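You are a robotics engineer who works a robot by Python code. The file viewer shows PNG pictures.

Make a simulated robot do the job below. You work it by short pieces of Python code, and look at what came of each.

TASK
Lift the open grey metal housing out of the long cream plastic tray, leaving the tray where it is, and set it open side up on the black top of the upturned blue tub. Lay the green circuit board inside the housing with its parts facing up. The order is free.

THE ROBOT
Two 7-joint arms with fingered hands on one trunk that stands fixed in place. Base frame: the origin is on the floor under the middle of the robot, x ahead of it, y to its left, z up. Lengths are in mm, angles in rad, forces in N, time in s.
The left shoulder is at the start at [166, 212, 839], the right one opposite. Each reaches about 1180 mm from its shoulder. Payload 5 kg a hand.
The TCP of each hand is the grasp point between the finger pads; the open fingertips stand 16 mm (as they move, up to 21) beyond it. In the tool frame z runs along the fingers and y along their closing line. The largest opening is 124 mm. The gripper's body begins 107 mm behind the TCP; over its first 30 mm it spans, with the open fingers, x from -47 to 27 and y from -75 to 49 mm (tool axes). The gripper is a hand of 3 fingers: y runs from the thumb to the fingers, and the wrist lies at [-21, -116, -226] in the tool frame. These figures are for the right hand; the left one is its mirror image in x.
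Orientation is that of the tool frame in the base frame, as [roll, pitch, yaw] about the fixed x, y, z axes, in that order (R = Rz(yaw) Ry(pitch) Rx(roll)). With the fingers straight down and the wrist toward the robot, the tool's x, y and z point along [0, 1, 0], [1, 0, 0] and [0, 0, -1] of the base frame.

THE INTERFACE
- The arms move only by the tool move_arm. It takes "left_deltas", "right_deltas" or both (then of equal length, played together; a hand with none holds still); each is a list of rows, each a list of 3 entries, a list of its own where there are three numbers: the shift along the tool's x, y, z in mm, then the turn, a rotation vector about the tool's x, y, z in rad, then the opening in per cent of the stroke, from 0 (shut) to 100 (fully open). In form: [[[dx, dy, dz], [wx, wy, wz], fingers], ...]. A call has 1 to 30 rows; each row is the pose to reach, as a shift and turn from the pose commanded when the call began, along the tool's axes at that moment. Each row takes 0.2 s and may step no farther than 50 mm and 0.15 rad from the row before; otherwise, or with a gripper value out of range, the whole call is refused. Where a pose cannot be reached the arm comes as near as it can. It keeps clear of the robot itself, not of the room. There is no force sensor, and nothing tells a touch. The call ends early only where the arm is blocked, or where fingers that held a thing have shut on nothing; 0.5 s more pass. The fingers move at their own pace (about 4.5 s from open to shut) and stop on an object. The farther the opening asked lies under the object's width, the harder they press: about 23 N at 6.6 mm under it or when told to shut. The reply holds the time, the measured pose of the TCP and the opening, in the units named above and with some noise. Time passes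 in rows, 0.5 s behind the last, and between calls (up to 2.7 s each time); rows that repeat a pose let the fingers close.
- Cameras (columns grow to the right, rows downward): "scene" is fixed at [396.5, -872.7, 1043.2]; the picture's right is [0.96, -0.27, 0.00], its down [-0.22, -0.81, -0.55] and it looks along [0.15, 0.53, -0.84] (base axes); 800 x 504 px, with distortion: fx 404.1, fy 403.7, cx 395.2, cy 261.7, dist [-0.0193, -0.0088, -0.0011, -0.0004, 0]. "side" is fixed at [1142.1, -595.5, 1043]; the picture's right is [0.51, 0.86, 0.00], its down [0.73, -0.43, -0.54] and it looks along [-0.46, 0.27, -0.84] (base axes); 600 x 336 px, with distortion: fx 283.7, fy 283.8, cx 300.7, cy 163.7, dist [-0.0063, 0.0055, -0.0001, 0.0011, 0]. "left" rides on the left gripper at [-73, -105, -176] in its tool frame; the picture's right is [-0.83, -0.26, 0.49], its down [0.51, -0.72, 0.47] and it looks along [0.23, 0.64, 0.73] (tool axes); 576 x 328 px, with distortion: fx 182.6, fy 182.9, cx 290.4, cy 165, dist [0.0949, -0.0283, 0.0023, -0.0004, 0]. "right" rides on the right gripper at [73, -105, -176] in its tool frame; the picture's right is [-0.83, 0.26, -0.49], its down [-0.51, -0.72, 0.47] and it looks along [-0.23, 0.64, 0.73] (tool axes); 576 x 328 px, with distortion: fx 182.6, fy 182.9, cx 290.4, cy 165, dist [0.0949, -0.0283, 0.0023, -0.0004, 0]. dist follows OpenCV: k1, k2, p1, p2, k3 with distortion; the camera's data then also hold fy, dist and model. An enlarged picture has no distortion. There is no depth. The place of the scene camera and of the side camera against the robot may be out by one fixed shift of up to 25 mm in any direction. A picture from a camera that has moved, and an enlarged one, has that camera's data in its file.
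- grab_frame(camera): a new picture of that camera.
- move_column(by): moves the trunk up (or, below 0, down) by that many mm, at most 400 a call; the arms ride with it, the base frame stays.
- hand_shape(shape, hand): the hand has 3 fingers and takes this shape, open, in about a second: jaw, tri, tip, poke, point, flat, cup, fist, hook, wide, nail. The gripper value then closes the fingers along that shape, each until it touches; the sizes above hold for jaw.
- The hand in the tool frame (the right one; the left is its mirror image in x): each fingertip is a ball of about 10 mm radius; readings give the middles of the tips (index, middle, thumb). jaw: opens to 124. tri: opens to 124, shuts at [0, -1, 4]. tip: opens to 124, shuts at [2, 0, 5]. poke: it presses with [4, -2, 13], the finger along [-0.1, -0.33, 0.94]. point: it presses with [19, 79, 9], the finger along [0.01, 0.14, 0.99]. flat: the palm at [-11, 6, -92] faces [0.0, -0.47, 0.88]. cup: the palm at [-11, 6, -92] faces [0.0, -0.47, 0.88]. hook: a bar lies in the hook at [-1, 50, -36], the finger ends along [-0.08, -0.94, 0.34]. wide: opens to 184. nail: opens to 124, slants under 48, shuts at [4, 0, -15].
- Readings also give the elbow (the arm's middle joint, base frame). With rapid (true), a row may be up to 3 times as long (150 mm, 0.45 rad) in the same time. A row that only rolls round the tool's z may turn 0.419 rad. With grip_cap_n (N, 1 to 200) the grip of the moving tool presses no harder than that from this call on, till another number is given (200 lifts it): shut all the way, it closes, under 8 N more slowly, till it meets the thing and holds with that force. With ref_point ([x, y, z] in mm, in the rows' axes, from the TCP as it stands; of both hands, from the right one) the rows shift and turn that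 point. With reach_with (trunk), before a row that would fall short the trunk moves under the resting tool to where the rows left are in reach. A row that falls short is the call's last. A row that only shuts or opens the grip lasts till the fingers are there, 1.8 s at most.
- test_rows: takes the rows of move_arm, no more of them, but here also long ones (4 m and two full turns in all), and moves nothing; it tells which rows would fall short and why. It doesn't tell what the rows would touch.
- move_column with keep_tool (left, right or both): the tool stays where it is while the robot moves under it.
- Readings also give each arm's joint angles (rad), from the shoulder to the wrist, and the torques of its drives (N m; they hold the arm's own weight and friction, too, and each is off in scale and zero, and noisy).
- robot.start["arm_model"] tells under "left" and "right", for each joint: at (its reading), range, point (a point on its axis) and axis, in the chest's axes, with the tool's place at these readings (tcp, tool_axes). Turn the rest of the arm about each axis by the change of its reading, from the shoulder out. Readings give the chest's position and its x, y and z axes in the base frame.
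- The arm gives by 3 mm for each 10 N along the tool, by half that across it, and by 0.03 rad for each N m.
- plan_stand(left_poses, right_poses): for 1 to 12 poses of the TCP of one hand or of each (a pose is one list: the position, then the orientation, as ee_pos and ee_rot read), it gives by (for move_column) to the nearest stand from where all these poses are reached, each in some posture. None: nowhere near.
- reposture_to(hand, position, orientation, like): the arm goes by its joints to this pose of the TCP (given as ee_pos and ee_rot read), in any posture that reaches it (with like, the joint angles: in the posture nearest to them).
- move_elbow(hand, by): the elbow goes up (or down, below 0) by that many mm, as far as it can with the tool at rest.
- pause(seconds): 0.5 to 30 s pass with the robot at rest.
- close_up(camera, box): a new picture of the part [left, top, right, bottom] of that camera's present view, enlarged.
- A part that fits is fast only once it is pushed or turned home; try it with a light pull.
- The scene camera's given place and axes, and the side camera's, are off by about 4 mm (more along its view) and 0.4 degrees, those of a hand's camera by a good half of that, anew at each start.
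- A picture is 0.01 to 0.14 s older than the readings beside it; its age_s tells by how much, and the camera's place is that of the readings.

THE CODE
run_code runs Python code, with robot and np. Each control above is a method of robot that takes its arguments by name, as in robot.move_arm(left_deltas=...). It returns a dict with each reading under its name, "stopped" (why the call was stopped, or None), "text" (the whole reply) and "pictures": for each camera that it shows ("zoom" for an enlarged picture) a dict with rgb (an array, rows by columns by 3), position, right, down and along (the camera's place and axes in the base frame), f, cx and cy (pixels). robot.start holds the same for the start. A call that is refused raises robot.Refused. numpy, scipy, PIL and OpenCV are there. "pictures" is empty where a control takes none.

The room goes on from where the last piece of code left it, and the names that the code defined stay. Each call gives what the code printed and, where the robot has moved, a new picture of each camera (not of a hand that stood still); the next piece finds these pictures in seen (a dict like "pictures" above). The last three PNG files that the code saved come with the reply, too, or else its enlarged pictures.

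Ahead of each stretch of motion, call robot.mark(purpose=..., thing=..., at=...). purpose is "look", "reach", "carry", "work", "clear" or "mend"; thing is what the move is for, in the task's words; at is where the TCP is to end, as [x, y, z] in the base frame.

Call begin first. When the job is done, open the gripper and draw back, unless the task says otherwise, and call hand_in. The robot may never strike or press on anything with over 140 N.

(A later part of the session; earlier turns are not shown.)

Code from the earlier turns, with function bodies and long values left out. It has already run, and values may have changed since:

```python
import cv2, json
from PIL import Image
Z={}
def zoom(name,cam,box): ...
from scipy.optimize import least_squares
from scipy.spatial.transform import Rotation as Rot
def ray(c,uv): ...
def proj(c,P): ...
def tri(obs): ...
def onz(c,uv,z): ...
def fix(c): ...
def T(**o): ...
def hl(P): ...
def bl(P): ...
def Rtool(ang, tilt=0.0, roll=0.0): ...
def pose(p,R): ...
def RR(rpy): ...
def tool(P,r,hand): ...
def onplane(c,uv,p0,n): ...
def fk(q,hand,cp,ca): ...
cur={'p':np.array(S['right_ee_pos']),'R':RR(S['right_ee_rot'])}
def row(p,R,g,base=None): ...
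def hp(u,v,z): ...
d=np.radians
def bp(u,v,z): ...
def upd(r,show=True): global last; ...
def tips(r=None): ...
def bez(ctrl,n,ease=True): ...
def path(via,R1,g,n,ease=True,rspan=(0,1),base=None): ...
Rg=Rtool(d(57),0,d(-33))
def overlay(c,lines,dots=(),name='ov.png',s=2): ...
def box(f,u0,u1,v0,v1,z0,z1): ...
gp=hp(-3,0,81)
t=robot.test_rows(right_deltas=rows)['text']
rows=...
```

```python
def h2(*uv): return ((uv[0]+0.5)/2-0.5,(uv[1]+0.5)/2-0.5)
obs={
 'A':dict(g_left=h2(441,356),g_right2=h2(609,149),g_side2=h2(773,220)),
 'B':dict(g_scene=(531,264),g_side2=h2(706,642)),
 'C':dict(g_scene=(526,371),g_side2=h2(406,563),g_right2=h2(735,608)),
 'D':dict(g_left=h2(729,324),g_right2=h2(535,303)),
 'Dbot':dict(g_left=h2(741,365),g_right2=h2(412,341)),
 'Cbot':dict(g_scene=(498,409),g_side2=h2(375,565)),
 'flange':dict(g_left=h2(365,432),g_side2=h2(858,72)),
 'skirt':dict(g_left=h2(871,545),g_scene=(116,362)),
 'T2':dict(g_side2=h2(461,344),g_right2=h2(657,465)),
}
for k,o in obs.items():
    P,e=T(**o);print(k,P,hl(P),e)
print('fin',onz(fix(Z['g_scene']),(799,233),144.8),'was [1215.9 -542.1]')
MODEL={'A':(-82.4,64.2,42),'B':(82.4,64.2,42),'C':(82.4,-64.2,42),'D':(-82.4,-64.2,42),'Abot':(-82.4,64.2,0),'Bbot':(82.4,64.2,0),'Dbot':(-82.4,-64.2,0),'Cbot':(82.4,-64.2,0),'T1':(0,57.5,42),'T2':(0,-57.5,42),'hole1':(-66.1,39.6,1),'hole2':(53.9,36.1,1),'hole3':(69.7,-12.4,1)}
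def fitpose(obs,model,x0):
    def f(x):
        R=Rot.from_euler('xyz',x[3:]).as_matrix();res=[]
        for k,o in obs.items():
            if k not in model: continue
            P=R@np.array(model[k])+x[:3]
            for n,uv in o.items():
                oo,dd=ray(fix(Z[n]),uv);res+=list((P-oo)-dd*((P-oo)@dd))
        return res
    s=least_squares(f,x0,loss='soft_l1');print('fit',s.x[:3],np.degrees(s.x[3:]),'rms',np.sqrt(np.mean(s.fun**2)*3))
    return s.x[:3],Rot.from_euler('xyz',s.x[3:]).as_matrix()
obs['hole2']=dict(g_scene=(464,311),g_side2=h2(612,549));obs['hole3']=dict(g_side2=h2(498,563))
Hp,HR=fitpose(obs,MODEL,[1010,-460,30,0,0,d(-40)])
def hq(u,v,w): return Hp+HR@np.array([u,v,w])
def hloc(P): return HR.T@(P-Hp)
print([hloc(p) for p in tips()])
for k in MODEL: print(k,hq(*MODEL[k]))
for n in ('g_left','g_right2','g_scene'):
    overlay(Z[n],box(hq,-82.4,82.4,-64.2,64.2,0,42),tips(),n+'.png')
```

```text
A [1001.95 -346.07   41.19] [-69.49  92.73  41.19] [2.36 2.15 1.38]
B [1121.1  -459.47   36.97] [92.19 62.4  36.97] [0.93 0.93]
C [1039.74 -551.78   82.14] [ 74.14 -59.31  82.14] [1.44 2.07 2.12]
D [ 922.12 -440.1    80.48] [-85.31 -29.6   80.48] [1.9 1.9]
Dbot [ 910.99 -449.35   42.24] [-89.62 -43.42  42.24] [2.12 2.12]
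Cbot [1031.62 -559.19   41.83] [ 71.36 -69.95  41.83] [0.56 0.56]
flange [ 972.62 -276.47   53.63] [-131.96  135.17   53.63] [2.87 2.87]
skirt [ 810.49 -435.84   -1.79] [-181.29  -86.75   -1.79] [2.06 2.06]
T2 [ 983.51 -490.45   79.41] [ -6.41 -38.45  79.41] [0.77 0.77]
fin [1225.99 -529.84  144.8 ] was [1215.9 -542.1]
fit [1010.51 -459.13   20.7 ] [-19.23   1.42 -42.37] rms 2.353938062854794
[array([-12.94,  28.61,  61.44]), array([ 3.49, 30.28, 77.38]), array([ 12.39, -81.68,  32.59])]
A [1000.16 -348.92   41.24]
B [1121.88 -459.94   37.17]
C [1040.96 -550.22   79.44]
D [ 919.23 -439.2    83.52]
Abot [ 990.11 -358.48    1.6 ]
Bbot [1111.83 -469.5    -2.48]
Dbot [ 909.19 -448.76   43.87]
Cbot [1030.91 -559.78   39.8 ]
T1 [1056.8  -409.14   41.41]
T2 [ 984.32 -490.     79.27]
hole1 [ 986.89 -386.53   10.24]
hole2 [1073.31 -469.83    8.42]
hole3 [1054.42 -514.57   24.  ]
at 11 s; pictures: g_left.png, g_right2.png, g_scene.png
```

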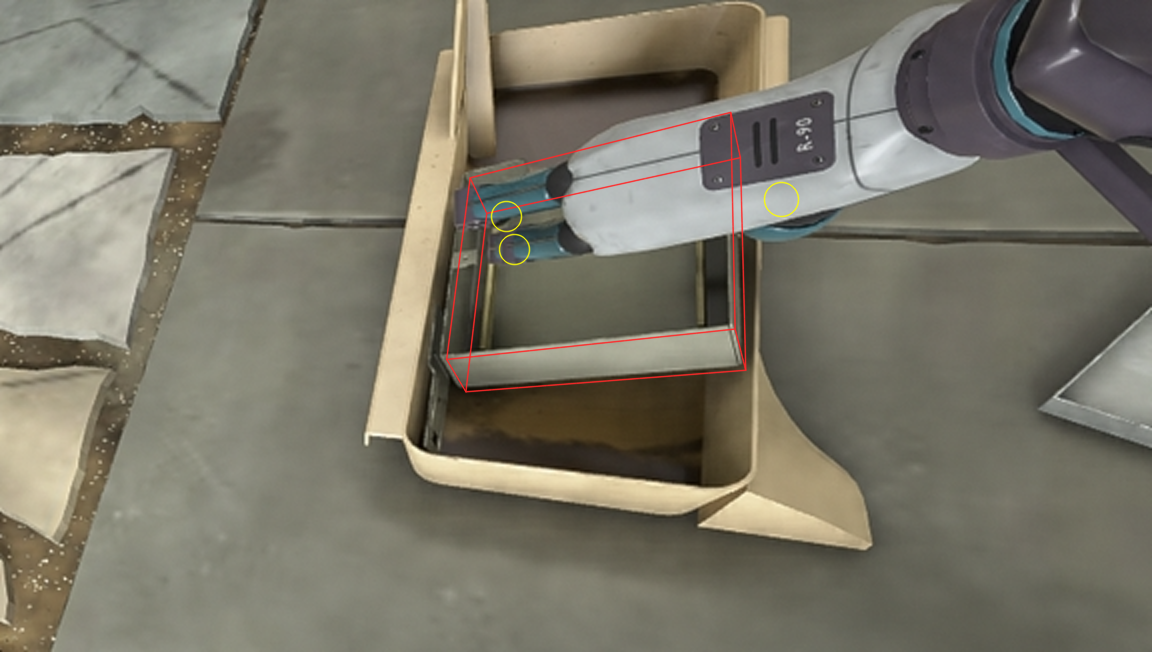

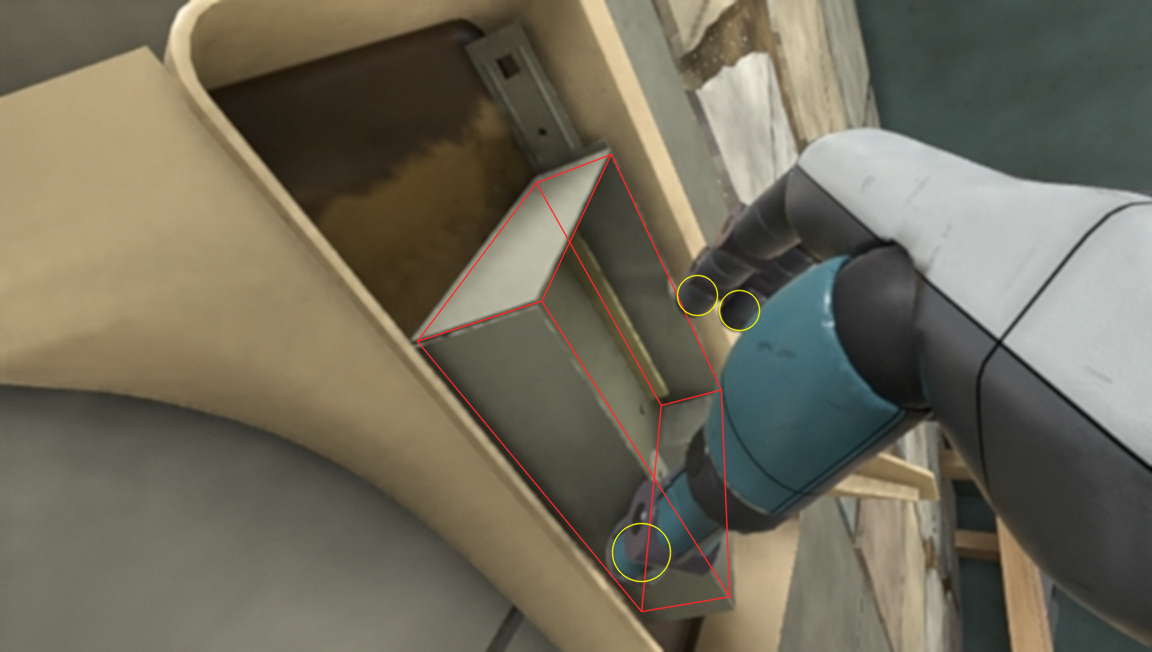

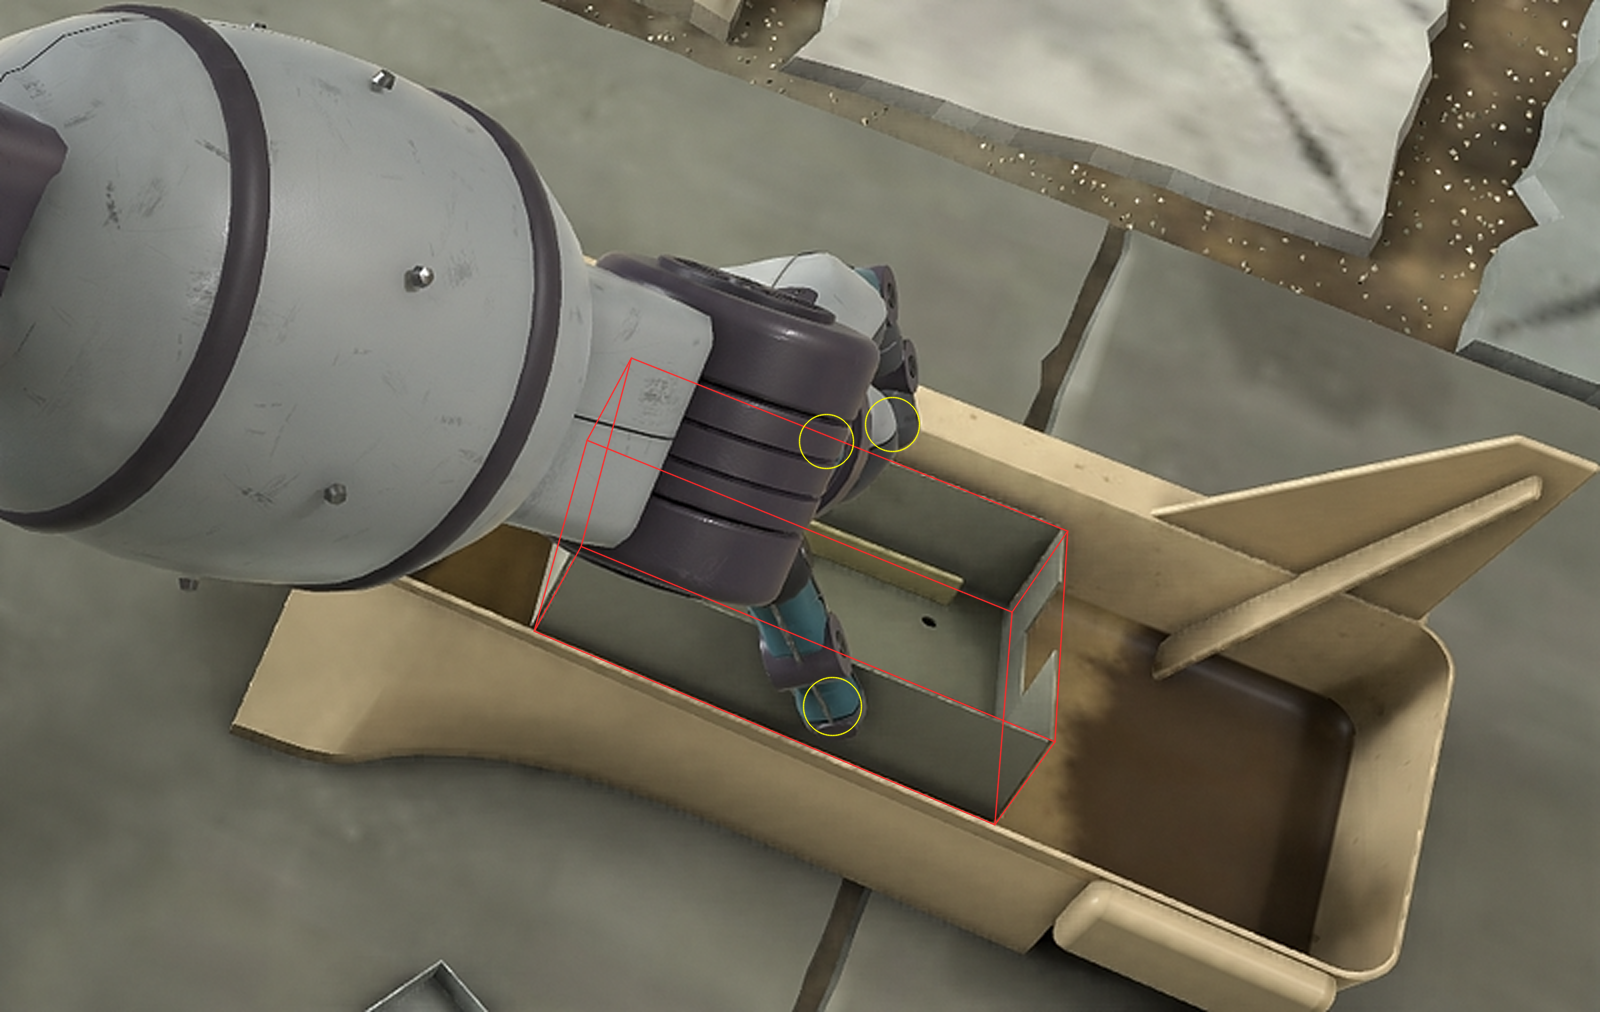

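```python
M0=np.array([[0,1,0],[1,0,0],[0,0,-1.]])
R2=HR@M0@Rot.from_rotvec([d(-20),0,0]).as_matrix()
g2=hq(-83,8,22);pre2=hq(-83,8,80)
print(g2,pre2,R2)
rows=path([cur['p']+[-10,5,75],hq(-83,8,125),pre2],R2,28,24,rspan=(0.12,1))
print(robot.test_rows(right_deltas=rows+[row(g2,R2,28)])['text'])
prev=np.eye(3)
for i,rw in enumerate(rows):
    p=cur['p']+cur['R']@rw[0];Rr=Rot.from_rotvec(rw[1]).as_matrix();R=cur['R']@Rr
    h=max(72-(i-1)*0.2*124/4.5/2,27);h=min(h,72)
    print(i,round(Rot.from_matrix(prev.T@Rr).magnitude(),3),p,[hloc(p+R@np.array(t)).round(0) for t in ([9,h,5],[-16,h,5],[0,-h,4])]);prev=Rr
```

```text
[ 959.51 -392.58   40.88] [ 973.38 -379.38   95.63] [[ 0.63  0.78  0.03]
 [ 0.7  -0.56 -0.44]
 [-0.33  0.3  -0.9 ]]
every row is in reach
right fingertips at the last pose, as now bent (base frame): [[1007.0, -417.0, 48.0], [996.0, -436.0, 59.0], [915.0, -363.0, 20.0]]
0 0.0 [1005.6  -463.25   80.91] [array([-18.,  44.,  68.]), array([ 2., 42., 83.]), array([ 11., -92.,  29.])]
1 0.0 [1005.33 -463.08   82.95] [array([-19.,  43.,  70.]), array([ 2., 42., 85.]), array([ 11., -93.,  31.])]
2 0.0 [1004.87 -462.7    86.2 ] [array([-19.,  39.,  73.]), array([ 2., 38., 87.]), array([ 10., -91.,  35.])]
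3 0.0 [1004.23 -461.99   90.5 ] [array([-19.,  36.,  76.]), array([ 1., 34., 90.]), array([  8., -90.,  40.])]
4 0.0 [1003.4  -460.8    95.69] [array([-21.,  32.,  80.]), array([-0., 30., 94.]), array([  6., -89.,  46.])]
5 0.066 [1002.37 -458.9   101.55] [array([-18.,  28.,  86.]), array([  2.,  25., 100.]), array([ -0., -87.,  51.])]
6 0.09 [1001.13 -456.07  107.81] [array([-16.,  25.,  93.]), array([  4.,  20., 106.]), array([ -8., -86.,  57.])]
7 0.098 [ 999.68 -452.1   114.12] [array([-15.,  22., 100.]), array([  6.,  15., 113.]), array([-18., -82.,  63.])]
8 0.105 [ 998.01 -446.84  120.03] [array([-15.,  20., 107.]), array([  5.,  10., 119.]), array([-27., -78.,  69.])]
9 0.11 [ 996.15 -440.33  125.09] [array([-16.,  18., 113.]), array([  4.,   6., 124.]), array([-38., -72.,  75.])]
10 0.113 [ 994.16 -432.78  128.89] [array([-18.,  17., 118.]), array([  0.,   3., 127.]), array([-49., -65.,  80.])]
11 0.114 [ 992.07 -424.53  131.21] [array([-22.,  16., 121.]), array([ -5.,  -0., 129.]), array([-59., -56.,  84.])]
12 0.114 [ 989.92 -416.01  131.97] [array([-26.,  16., 122.]), array([-10.,  -2., 130.]), array([-69., -47.,  87.])]
13 0.113 [ 987.76 -407.62  131.21] [array([-31.,  17., 122.]), array([-17.,  -3., 128.]), array([-78., -38.,  89.])]
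14 0.11 [ 985.59 -399.74  129.05] [array([-37.,  17., 120.]), array([-25.,  -4., 125.]), array([-85., -28.,  90.])]
15 0.105 [ 983.45 -392.73  125.64] [array([-42.,  18., 117.]), array([-32.,  -5., 121.]), array([-92., -19.,  89.])]
16 0.098 [ 981.36 -386.95  121.2 ] [array([-48.,  19., 112.]), array([-40.,  -5., 115.]), array([-96., -11.,  88.])]
17 0.09 [ 979.38 -382.66  116.06] [array([-53.,  19., 106.]), array([-46.,  -5., 108.]), array([-99.,  -5.,  85.])]
18 0.081 [ 977.6  -380.    110.71] [array([-55.,  19., 101.]), array([-51.,  -5., 102.]), array([-102.,    0.,   81.])]
19 0.07 [ 976.09 -378.79  105.69] [array([-56.,  19.,  96.]), array([-53.,  -6.,  97.]), array([-105.,    3.,   76.])]
20 0.057 [ 974.91 -378.58  101.46] [array([-56.,  19.,  91.]), array([-55.,  -6.,  92.]), array([-106.,    6.,   72.])]
21 0.043 [ 974.06 -378.86   98.28] [array([-56.,  18.,  88.]), array([-55.,  -7.,  88.]), array([-107.,    7.,   70.])]
22 0.027 [ 973.56 -379.23   96.31] [array([-56.,  17.,  85.]), array([-56.,  -8.,  85.]), array([-107.,    8.,   68.])]
23 0.009 [ 973.38 -379.38   95.63] [array([-56.,  17.,  85.]), array([-56.,  -8.,  85.]), array([-107.,    8.,   67.])]
at 11 s; pictures: scene, side
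```

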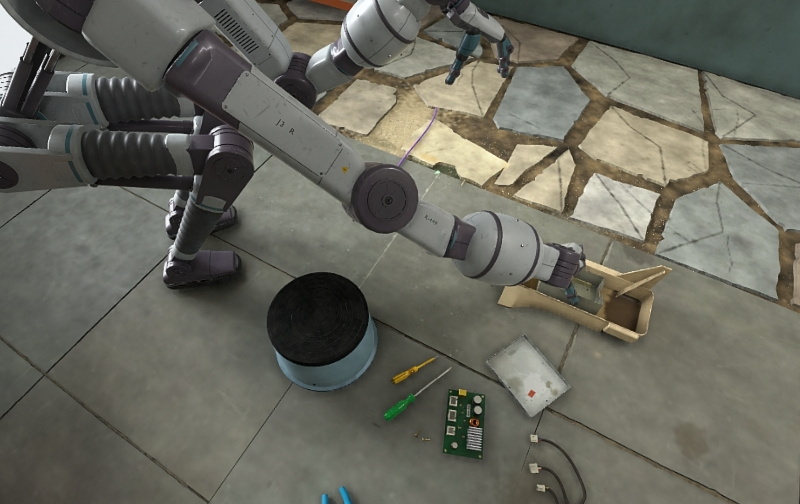

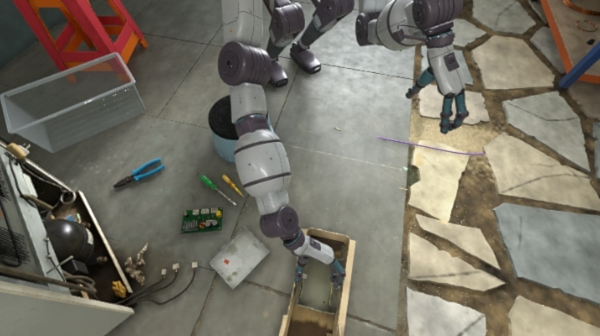

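```python
robot.mark(purpose='mend',thing='open grey metal housing',at=[float(a) for a in g2])
r=upd(robot.hand_shape(shape='jaw',hand='right'),False)
rows=path([cur['p']+[-10,5,75],hq(-83,8,125),pre2],R2,25,24,rspan=(0.12,1))
for rw in rows[:6]: rw[2]=100.0
r=upd(robot.move_arm(right_deltas=rows))
print([hloc(p) for p in tips()])
zoom('p_right','right',[170,70,400,300]);zoom('p_side','side',[280,200,370,317]);zoom('p_scene','scene',[490,180,630,320]);zoom('p_left','left',[420,80,560,220])
for n in ('p_right','p_left','p_scene'):
    overlay(Z[n],box(hq,-82.4,82.4,-64.2,64.2,0,42),tips(),n+'.png')
```

```text
stopped None t 17.5
  right_ee_pos [972.9, -378.6, 93.5]
  right_ee_rot [2.816, 0.337, 0.839]
  right_opening 30.7
  right_fingertips [[9.6, 24.8, 4.8], [-16.1, 25.1, 4.4], [0.3, -26.1, 3.9]]
  right_joint angles [1.368, 0.052, -0.08, 0.761, -0.979, -0.923, 1.093]
  right_joint torques [40.02, 3.43, -0.92, 15.76, -1.19, 0.35, 0.12]
  right_elbow [446.8, -234.1, 423.7]
  chest position [158.0, -0.2, 826.6]
  trunk travel left (down, up) [0.0, 563.0]
[array([-58.88,  18.53,  82.07]), array([-58.77,  -7.17,  82.59]), array([-106.99,    9.25,   65.4 ])]
p_right 268.5 295.1 136.8 (326, 576, 3)
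p_side 803.1 231.3 -102.8 (332, 600, 3)
p_scene 1445.4 -193.6 294.2 (506, 800, 3)
p_left 445.8 -170.6 198.4 (326, 576, 3)
at 18 s; pictures: scene, right, side, p_right.png, p_left.png, p_scene.png
```

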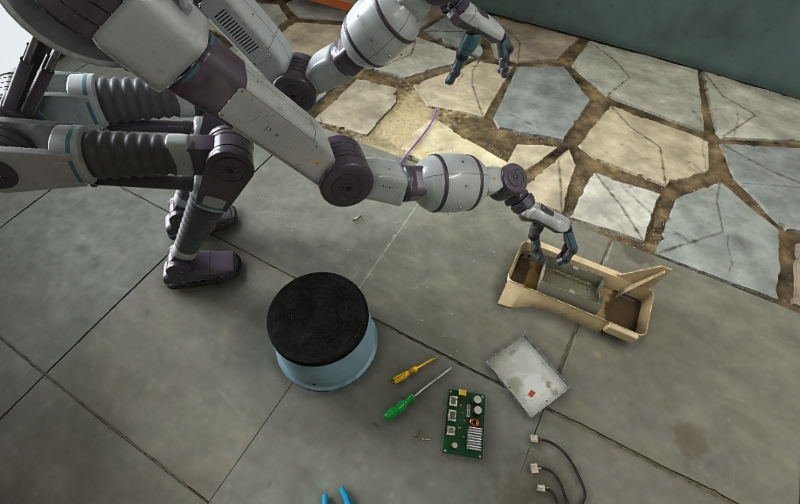

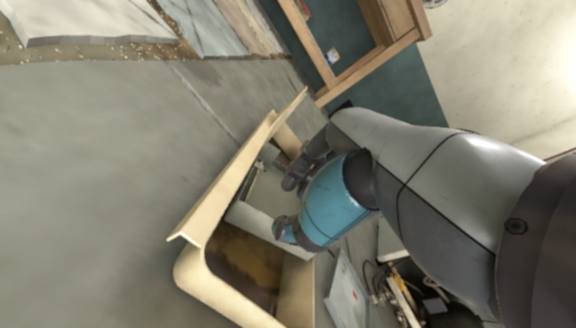

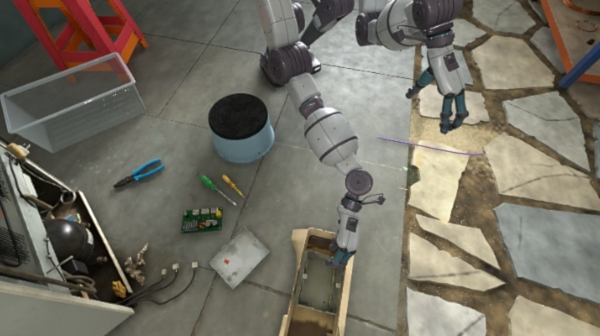

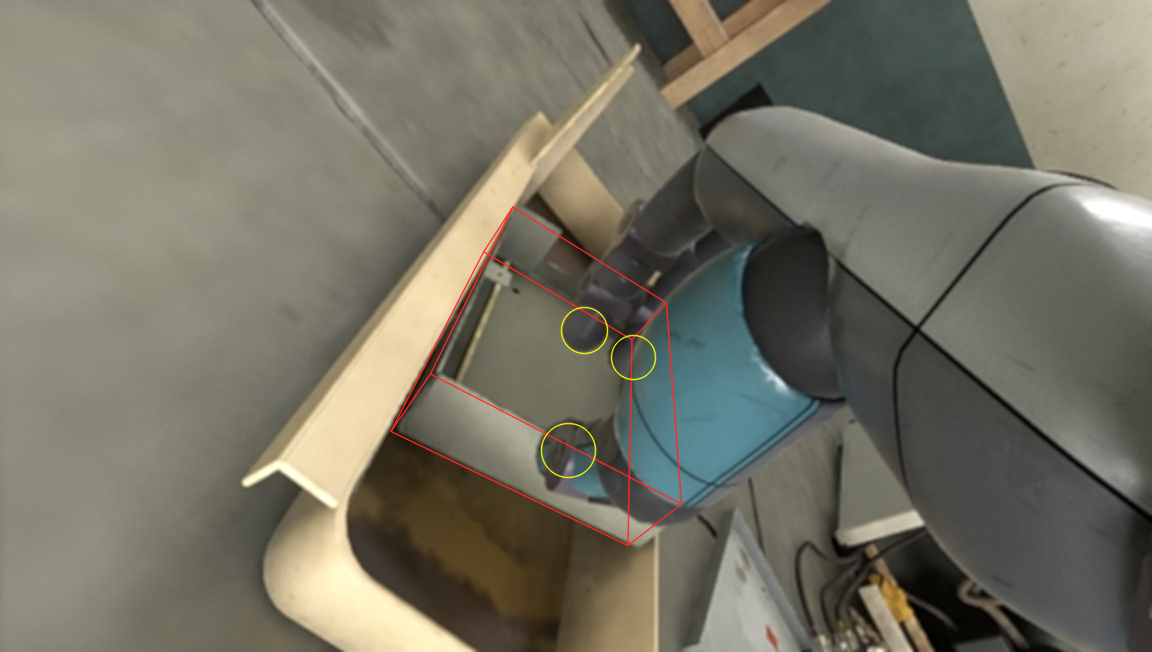

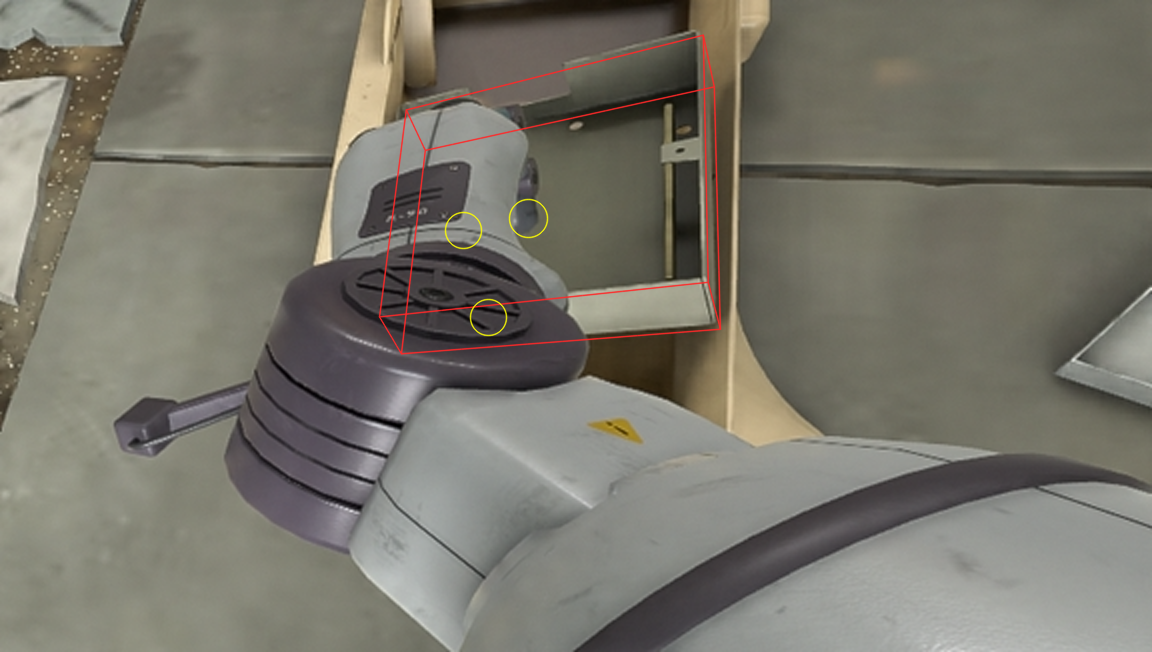

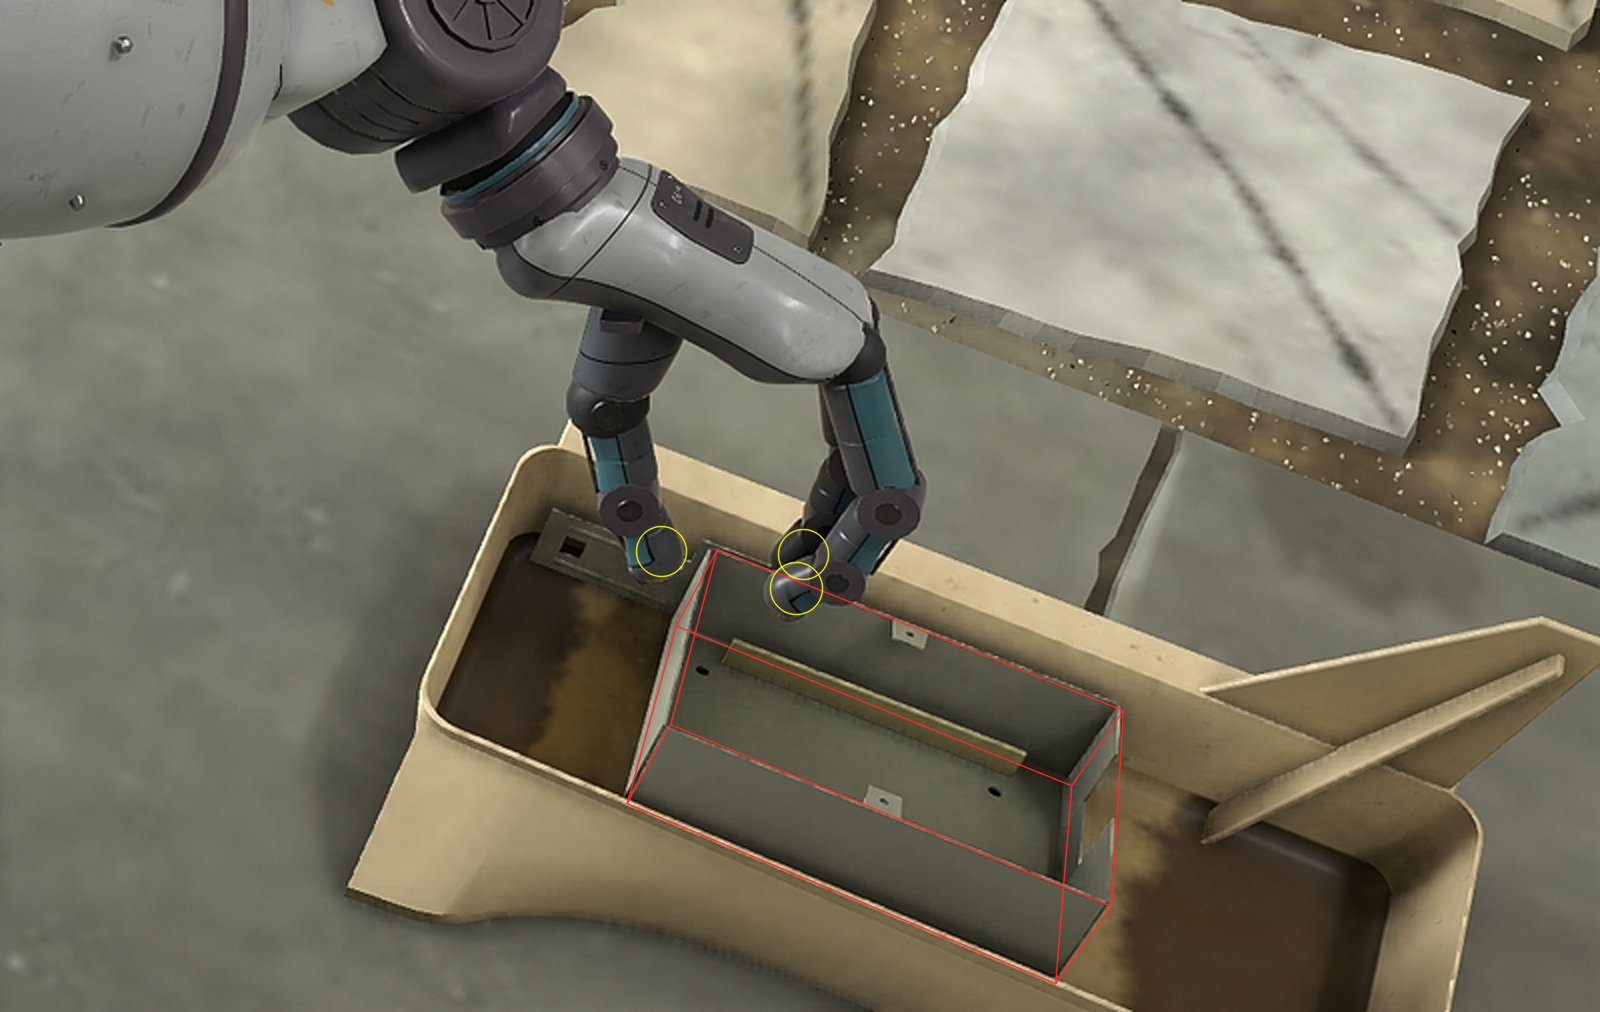

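```python
def tl(n,uv,xt):
    P=onplane(fix(Z[n]),uv,cur['p']+cur['R'][:,0]*xt,cur['R'][:,0]);return cur['R'].T@(P-cur['p'])
for nm,uv,xt in [('thumb IP',(629,511),-12),('thumb MCP',(605,415),-12),('thumb nail',(640,583),0),('mid DIP',(838,584),-29),('mid PIP',(888,514),-33),('mid MCP',(858,350),-20),('mid nail',(785,620),-16),('idx inner1',(803,505),9),('idx inner2',(822,465),12),('idx inner3',(820,395),14)]:
    print(nm,tl('p_scene',h2(*uv),xt))
obs={
 'A':dict(p_scene=h2(714,548),p_right=h2(440,370)),
 'B':dict(p_scene=h2(1119,706),p_right=h2(516,205),p_left=h2(402,104)),
 'C':dict(p_scene=h2(1111,905),p_left=h2(696,31)),
 'D':dict(p_scene=h2(664,724),p_left=h2(703,278)),
 'Dbot':dict(p_scene=h2(626,794),p_left=h2(716,322),p_right=h2(639,544)),
 'Cbot':dict(p_scene=h2(1057,977)),
 'T1':dict(p_scene=h2(910,634),p_right=h2(499,273)),
 'T2':dict(p_scene=h2(883,801),p_left=h2(680,150)),
 'hole1':dict(p_scene=h2(702,671)),
 'hole2':dict(p_scene=h2(994,791),p_right=h2(516,290)),
}
Hp,HR=fitpose(obs,MODEL,[1010,-460,30,0,0,d(-40)])
print([hloc(p) for p in tips()])
zoom('p_hand','scene',[515,205,595,275]);zoom('p_hand2','side',[315,205,380,275])
```

```text
thumb IP [-12.   -37.06 -20.49]
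thumb MCP [-12.   -47.14 -61.98]
thumb nail [  0.   -33.43  19.42]
mid DIP [-29.    40.52  -7.38]
mid PIP [-33.    55.53 -41.88]
mid MCP [ -20.     40.11 -101.15]
mid nail [-16.    22.11  19.34]
idx inner1 [  9.    23.62 -17.63]
idx inner2 [ 12.    29.04 -34.19]
idx inner3 [ 14.   26.3 -63.2]
fit [1009.37 -458.68   24.14] [-19.49   1.47 -42.14] rms 2.342805636782615
[array([-57.55,  19.93,  79.11]), array([-57.53,  -5.77,  79.5 ]), array([-105.7 ,   10.93,   62.42])]
p_hand 2899.9 -752.2 408.6 (506, 800, 3)
p_hand2 1344.4 78.2 -195.9 (332, 600, 3)
at 18 s; pictures: 120_zoom.png, 121_zoom.png
```

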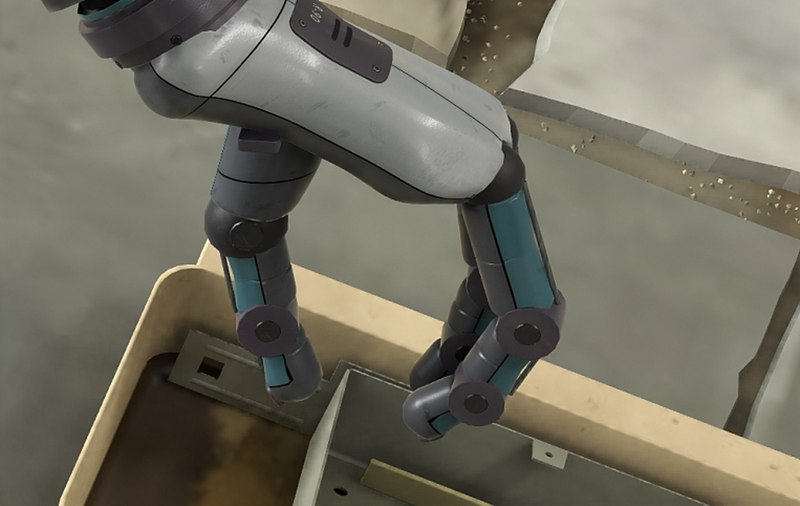

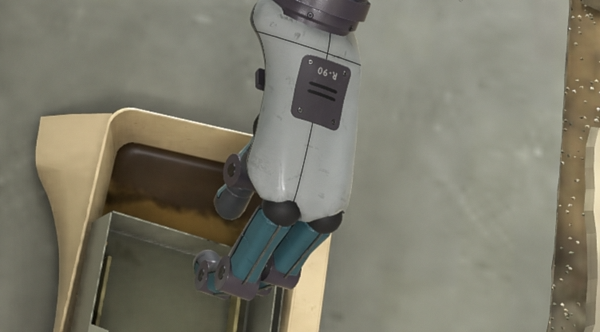

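```python
R2=HR@M0@Rot.from_rotvec([d(-23),0,0]).as_matrix()
g2=hq(-83.5,10,21)
robot.mark(purpose='mend',thing='open grey metal housing',at=[float(a) for a in g2])
rows=path([g2],R2,18,7)+[row(g2,R2,0)]
t=robot.test_rows(right_deltas=rows)['text'];print(t)
if t.startswith('every'):
    r=upd(robot.move_arm(right_deltas=rows))
    print(g2,[hloc(p) for p in tips()])
    zoom('q_right','right',[170,70,400,300]);zoom('q_side','side',[280,215,370,317]);zoom('q_scene','scene',[495,205,635,325])
```

```text
every row is in reach
right fingertips at the last pose, as now bent (base frame): [[984.0, -400.0, 45.0], [968.0, -418.0, 54.0], [938.0, -379.0, 32.0]]
stopped None t 20.5
  right_ee_pos [958.1, -390.7, 43.5]
  right_ee_rot [2.777, 0.344, 0.842]
  right_opening 1.0
  right_fingertips [[9.3, 9.7, 4.0], [-16.4, 10.1, 5.3], [0.9, -8.6, 3.2]]
  right_joint angles [1.393, 0.07, -0.141, 0.578, -1.094, -0.846, 1.314]
  right_joint torques [39.69, 3.23, -0.73, 14.76, -1.02, -0.04, 0.09]
  right_elbow [456.3, -240.3, 428.5]
  chest position [158.1, -0.2, 826.6]
  trunk travel left (down, up) [0.0, 563.0]
[ 958.81 -390.78   42.74] [array([-73.59,  18.63,  21.52]), array([-72.79,  -7.08,  20.57]), array([-90.83,  10.25,  15.32])]
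q_right 268.5 295.1 136.8 (326, 576, 3)
q_side 921.3 221.2 -166.8 (332, 600, 3)
q_scene 1685.8 -313.7 237.9 (506, 800, 3)
at 21 s; pictures: scene, right, side, 124_zoom.png, 125_zoom.png, 126_zoom.png
```

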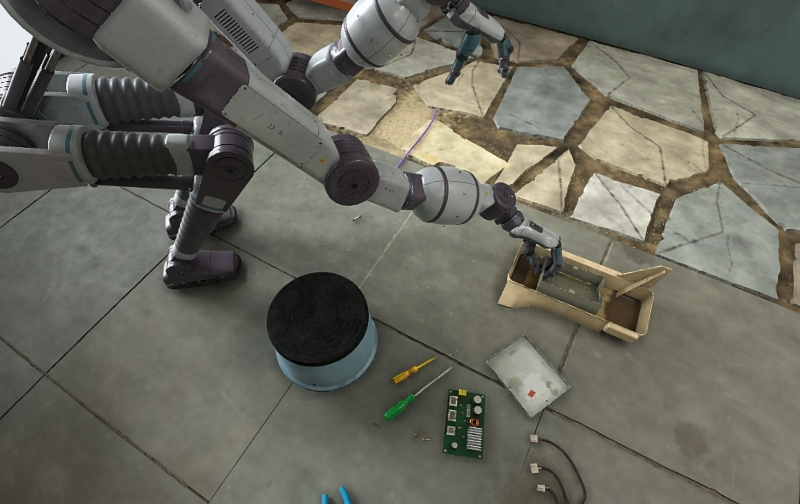

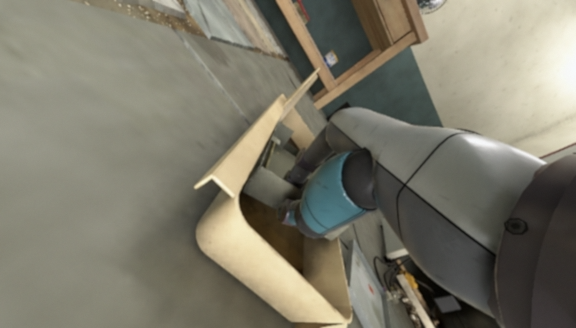

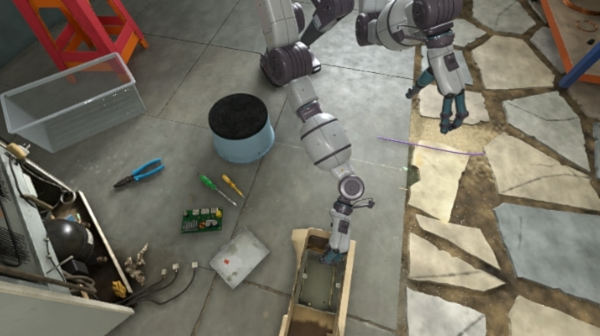

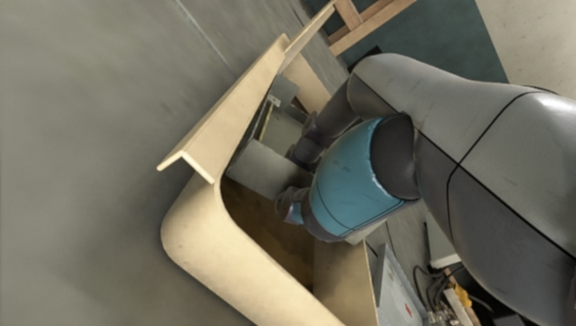

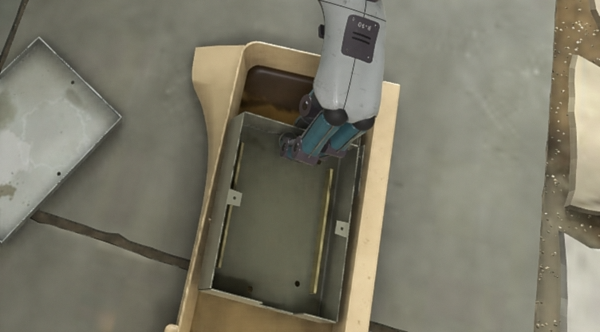

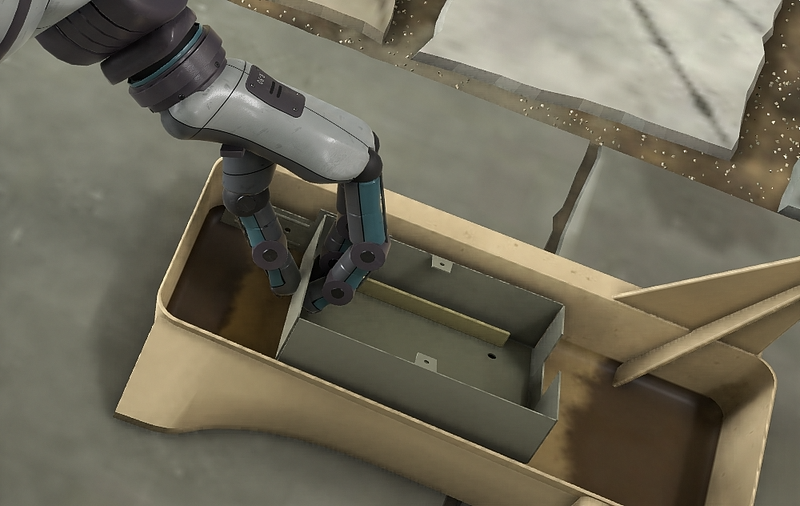

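```python
robot.mark(purpose='carry',thing='open grey metal housing',at=[315.,-335.,180.])
up=cur['p']+[0,0,85]
rows=path([up],cur['R'],0,11)
r=upd(robot.move_arm(right_deltas=rows))
zoom('l_right','right',[170,70,400,300]);zoom('l_side','side',[280,210,375,322]);zoom('l_scene','scene',[495,190,640,325]);zoom('l_left','left',[420,60,576,220])
for n in ('l_side','l_left','l_scene'):
    overlay(Z[n],[],tips(),n+'.png')
```

```text
stopped None t 23.2
  right_ee_pos [957.0, -390.2, 127.6]
  right_ee_rot [2.766, 0.342, 0.839]
  right_opening 0.0
  right_fingertips [[8.1, 9.4, 3.6], [-16.1, 10.0, 5.9], [0.9, -8.6, 3.2]]
  right_joint angles [1.276, 0.07, -0.075, 0.972, -0.955, -0.962, 0.998]
  right_joint torques [39.74, 4.29, -0.44, 18.49, -1.95, 0.51, 0.1]
  right_elbow [410.5, -242.2, 399.5]
  chest position [158.3, -0.3, 826.5]
  trunk travel left (down, up) [0.0, 563.0]
l_right 268.5 295.1 136.8 (326, 576, 3)
l_side 838.6 221.0 -136.9 (332, 600, 3)
l_scene 1497.4 -243.4 267.8 (506, 800, 3)
l_left 390.6 -92.1 214.2 (326, 576, 3)
at 23 s; pictures: scene, right, side, l_side.png, l_left.png, l_scene.png
```

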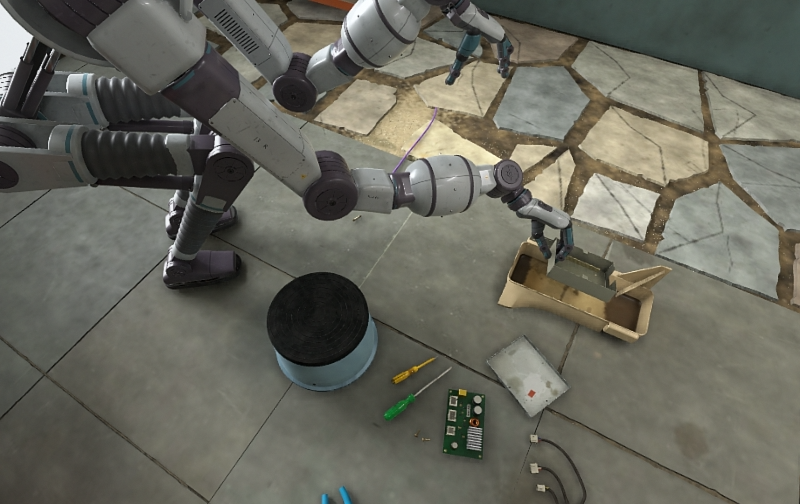

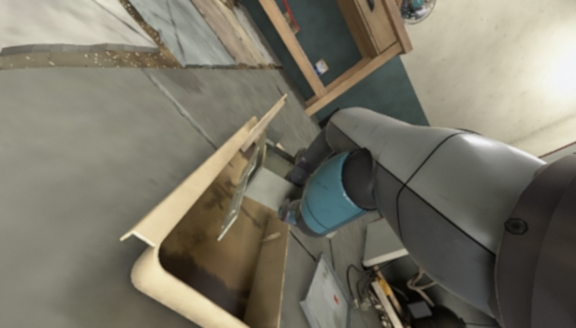

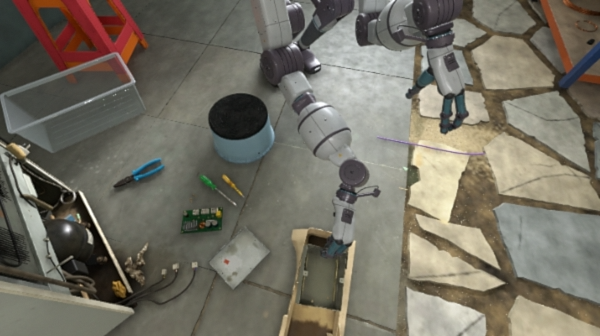

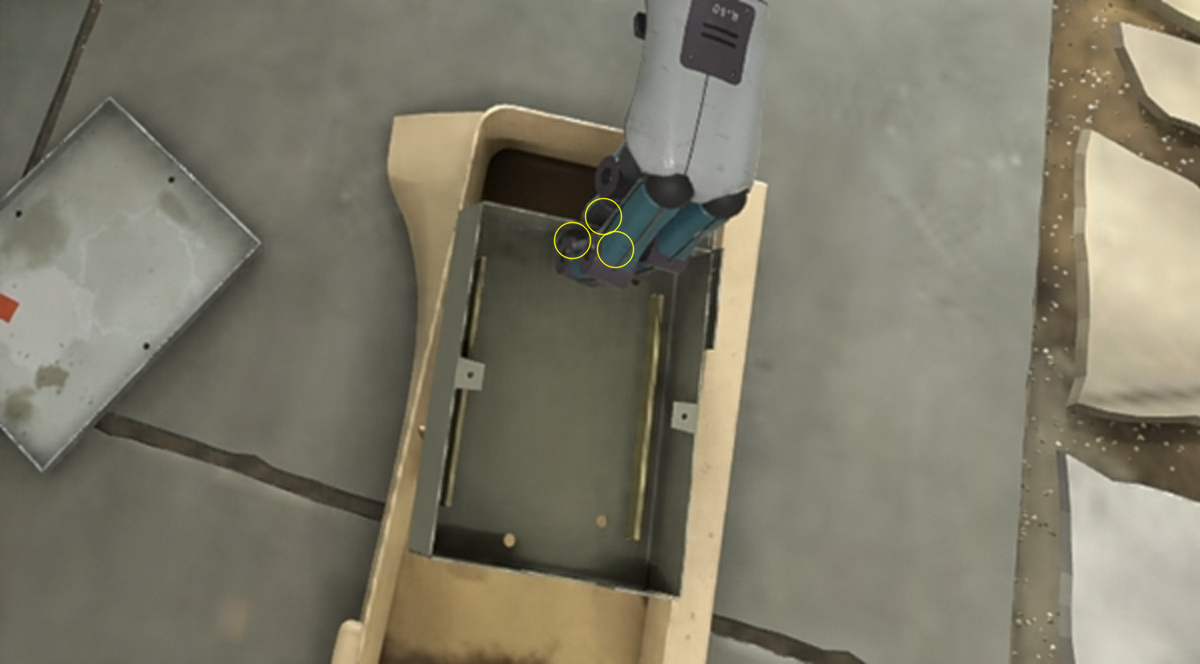

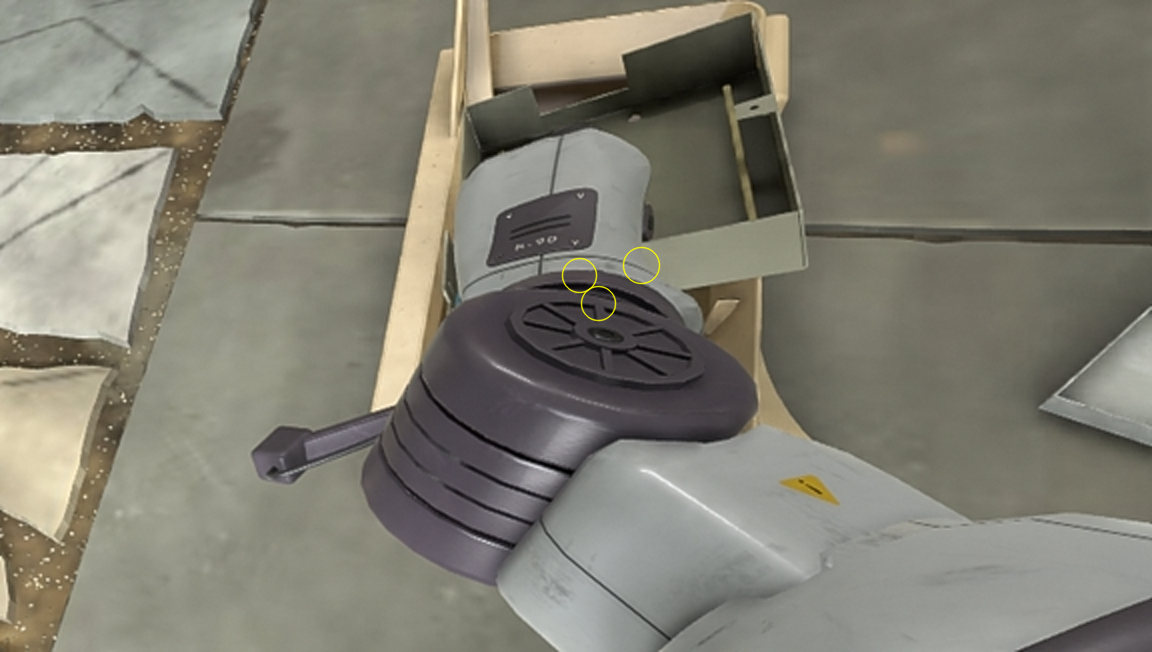

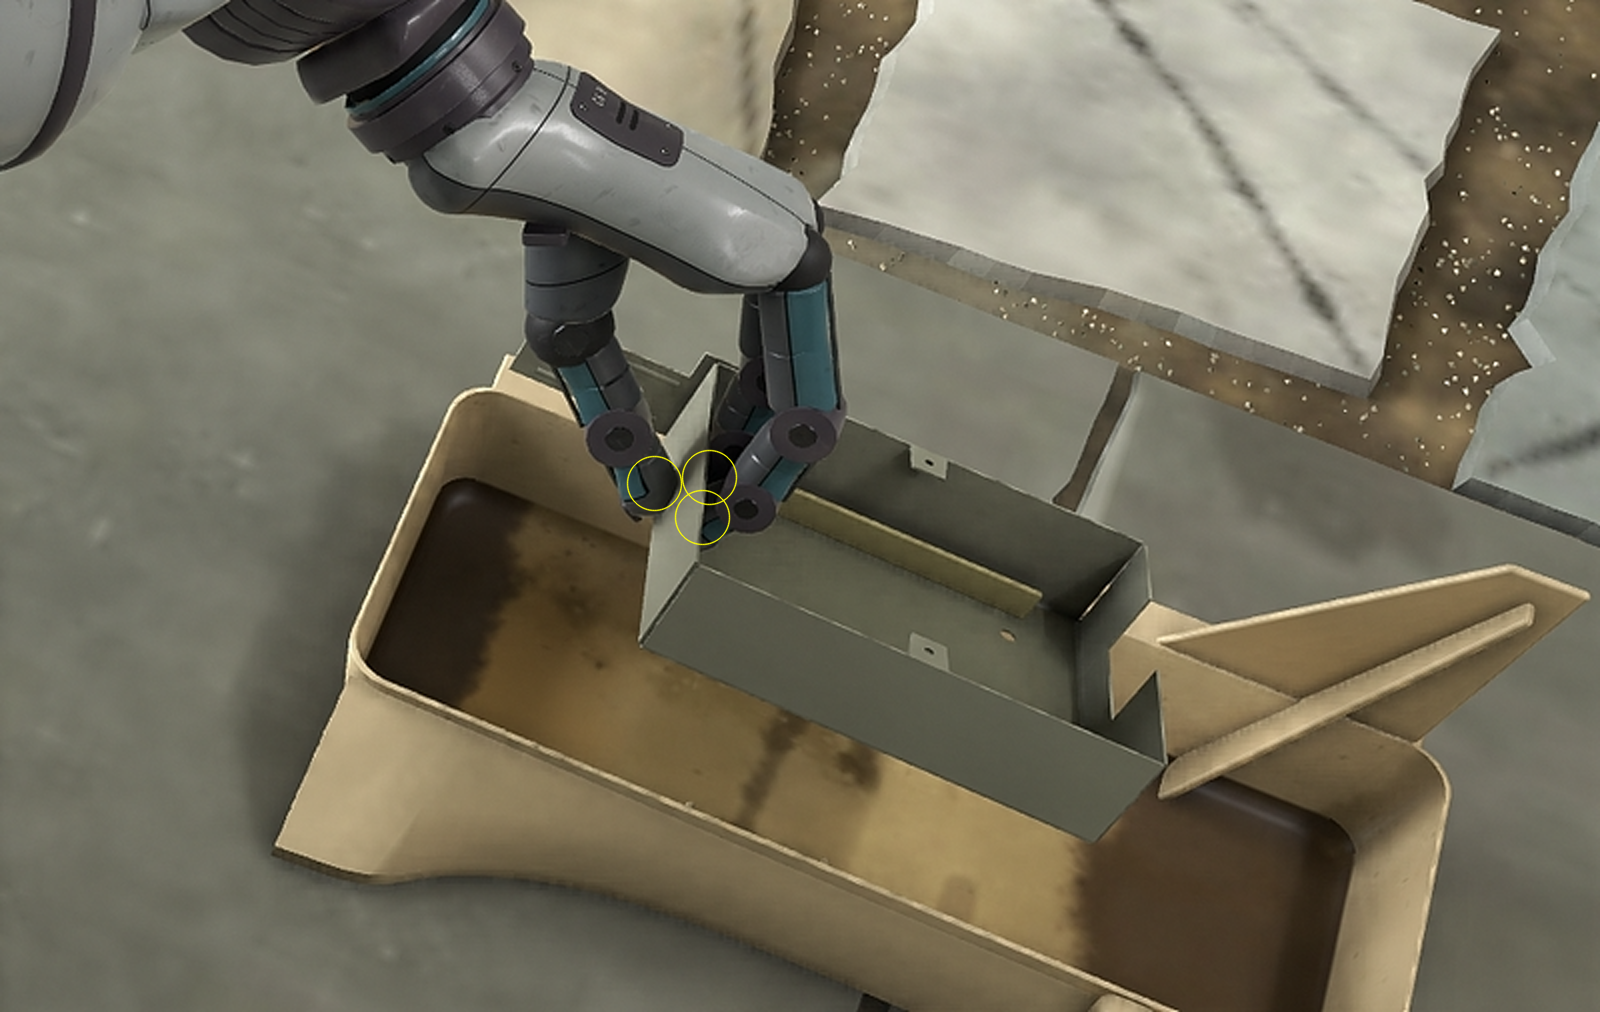

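```python
obs={
 'A':dict(l_scene=h2(720,364),l_side=h2(710,252)),
 'B':dict(l_scene=h2(1143,544),l_side=h2(680,598),l_left=h2(467,107)),
 'C':dict(l_scene=h2(1164,763),l_side=h2(432,556),l_left=h2(750,13)),
 'D':dict(l_scene=h2(697,560),l_side=h2(483,202),l_left=h2(800,209)),
 'Dbot':dict(l_scene=h2(640,644),l_side=h2(459,211),l_left=h2(805,267)),
 'Cbot':dict(l_scene=h2(1097,842),l_side=h2(410,550)),
 'T1':dict(l_scene=h2(929,462),l_side=h2(684,417)),
 'T2':dict(l_scene=h2(929,650),l_side=h2(470,375),l_left=h2(754,106)),
 'hole2':dict(l_scene=h2(1008,635),l_side=h2(602,521)),
 'hole3':dict(l_side=h2(510,540)),
}
Hp,HR=fitpose(obs,MODEL,[1010,-460,100,0,0,d(-40)])
print([hloc(p) for p in tips()],'lowest',min(hq(*MODEL[k])[2] for k in MODEL))
relR=cur['R'].T@HR;relp=cur['R'].T@(Hp-cur['p'])
tub=np.array([319.,-413,156.5])
HRt=Rot.from_euler('z',d(-10)).as_matrix()
R3=HRt@relR.T;p3=tub-R3@relp
print(p3,R3,p3+R3@[-21,-116,-226],p3+R3@[73,-105,-176])
above=p3+[0,0,35]
rows=path([cur['p']+[-40,0,150],above+[200,0,90],above+[0,0,70],above],R3,0,30,rspan=(0.02,0.85))
print(robot.test_rows(right_deltas=rows)['text'])
print(robot.test_rows(right_deltas=rows[::2]+[row(p3,R3,0)])['text'])
for rw in rows[::2]:
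    p=cur['p']+cur['R']@rw[0];R=cur['R']@Rot.from_rotvec(rw[1]).as_matrix()
    print(p,min((p+R@(relp+relR@np.array(m)))[2] for m in MODEL.values()))
print(robot.plan_stand(right_poses=[pose(tub+[36,-32,22],Rtool(d(-100),d(-5)))])['text'])
```

```text
fit [1010.4  -455.49   97.53] [-18.76   7.49 -39.49] rms 2.121882727959088
[array([-75.31,  16.67,  24.44]), array([-75.73,  -7.59,  22.86]), array([-91.97,  10.78,  16.44])] lowest 66.32362350824812
[ 236.   -388.79  179.79] [[ 0.26  0.86  0.45]
 [ 0.97 -0.22 -0.13]
 [-0.01  0.47 -0.88]] [  29.74 -354.98  325.69] [  85.62 -272.81  285.92]
every row is in reach
right fingertips at the last pose, as now bent (base frame): [[248.0, -386.0, 218.0], [244.0, -410.0, 217.0], [230.0, -390.0, 210.0]]
every row is in reach
right fingertips at the last pose, as now bent (base frame): [[248.0, -386.0, 183.0], [244.0, -410.0, 182.0], [230.0, -390.0, 175.0]]
[ 956.29 -390.2   130.07] 68.79119164925523
[ 948.25 -390.19  147.77] 86.70963623854881
[ 924.35 -390.14  174.89] 115.15688308788407
[ 882.28 -390.04  202.27] 144.54379618686391
[ 825.57 -389.91  225.97] 170.95455295569352
[ 758.36 -389.75  245.16] 193.58297888330915
[ 684.3  -389.57  259.84] 212.3839161573369
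[ 606.67 -389.4   270.16] 227.37768111793815
[ 528.59 -389.24  276.18] 238.48509224687774
[ 453.1  -389.09  277.92] 245.4771102559096
[ 383.24 -388.97  275.23] 247.93726059953462
[ 322.22 -388.88  267.72] 244.43237453052245
[ 273.74 -388.82  254.59] 231.30183679624045
[ 243.59 -388.79  235.01] 211.71913805836056
[ 236.1  -388.79  217.36] 194.06510313036432
by: 0.0
at 23 s; pictures: scene, side
```

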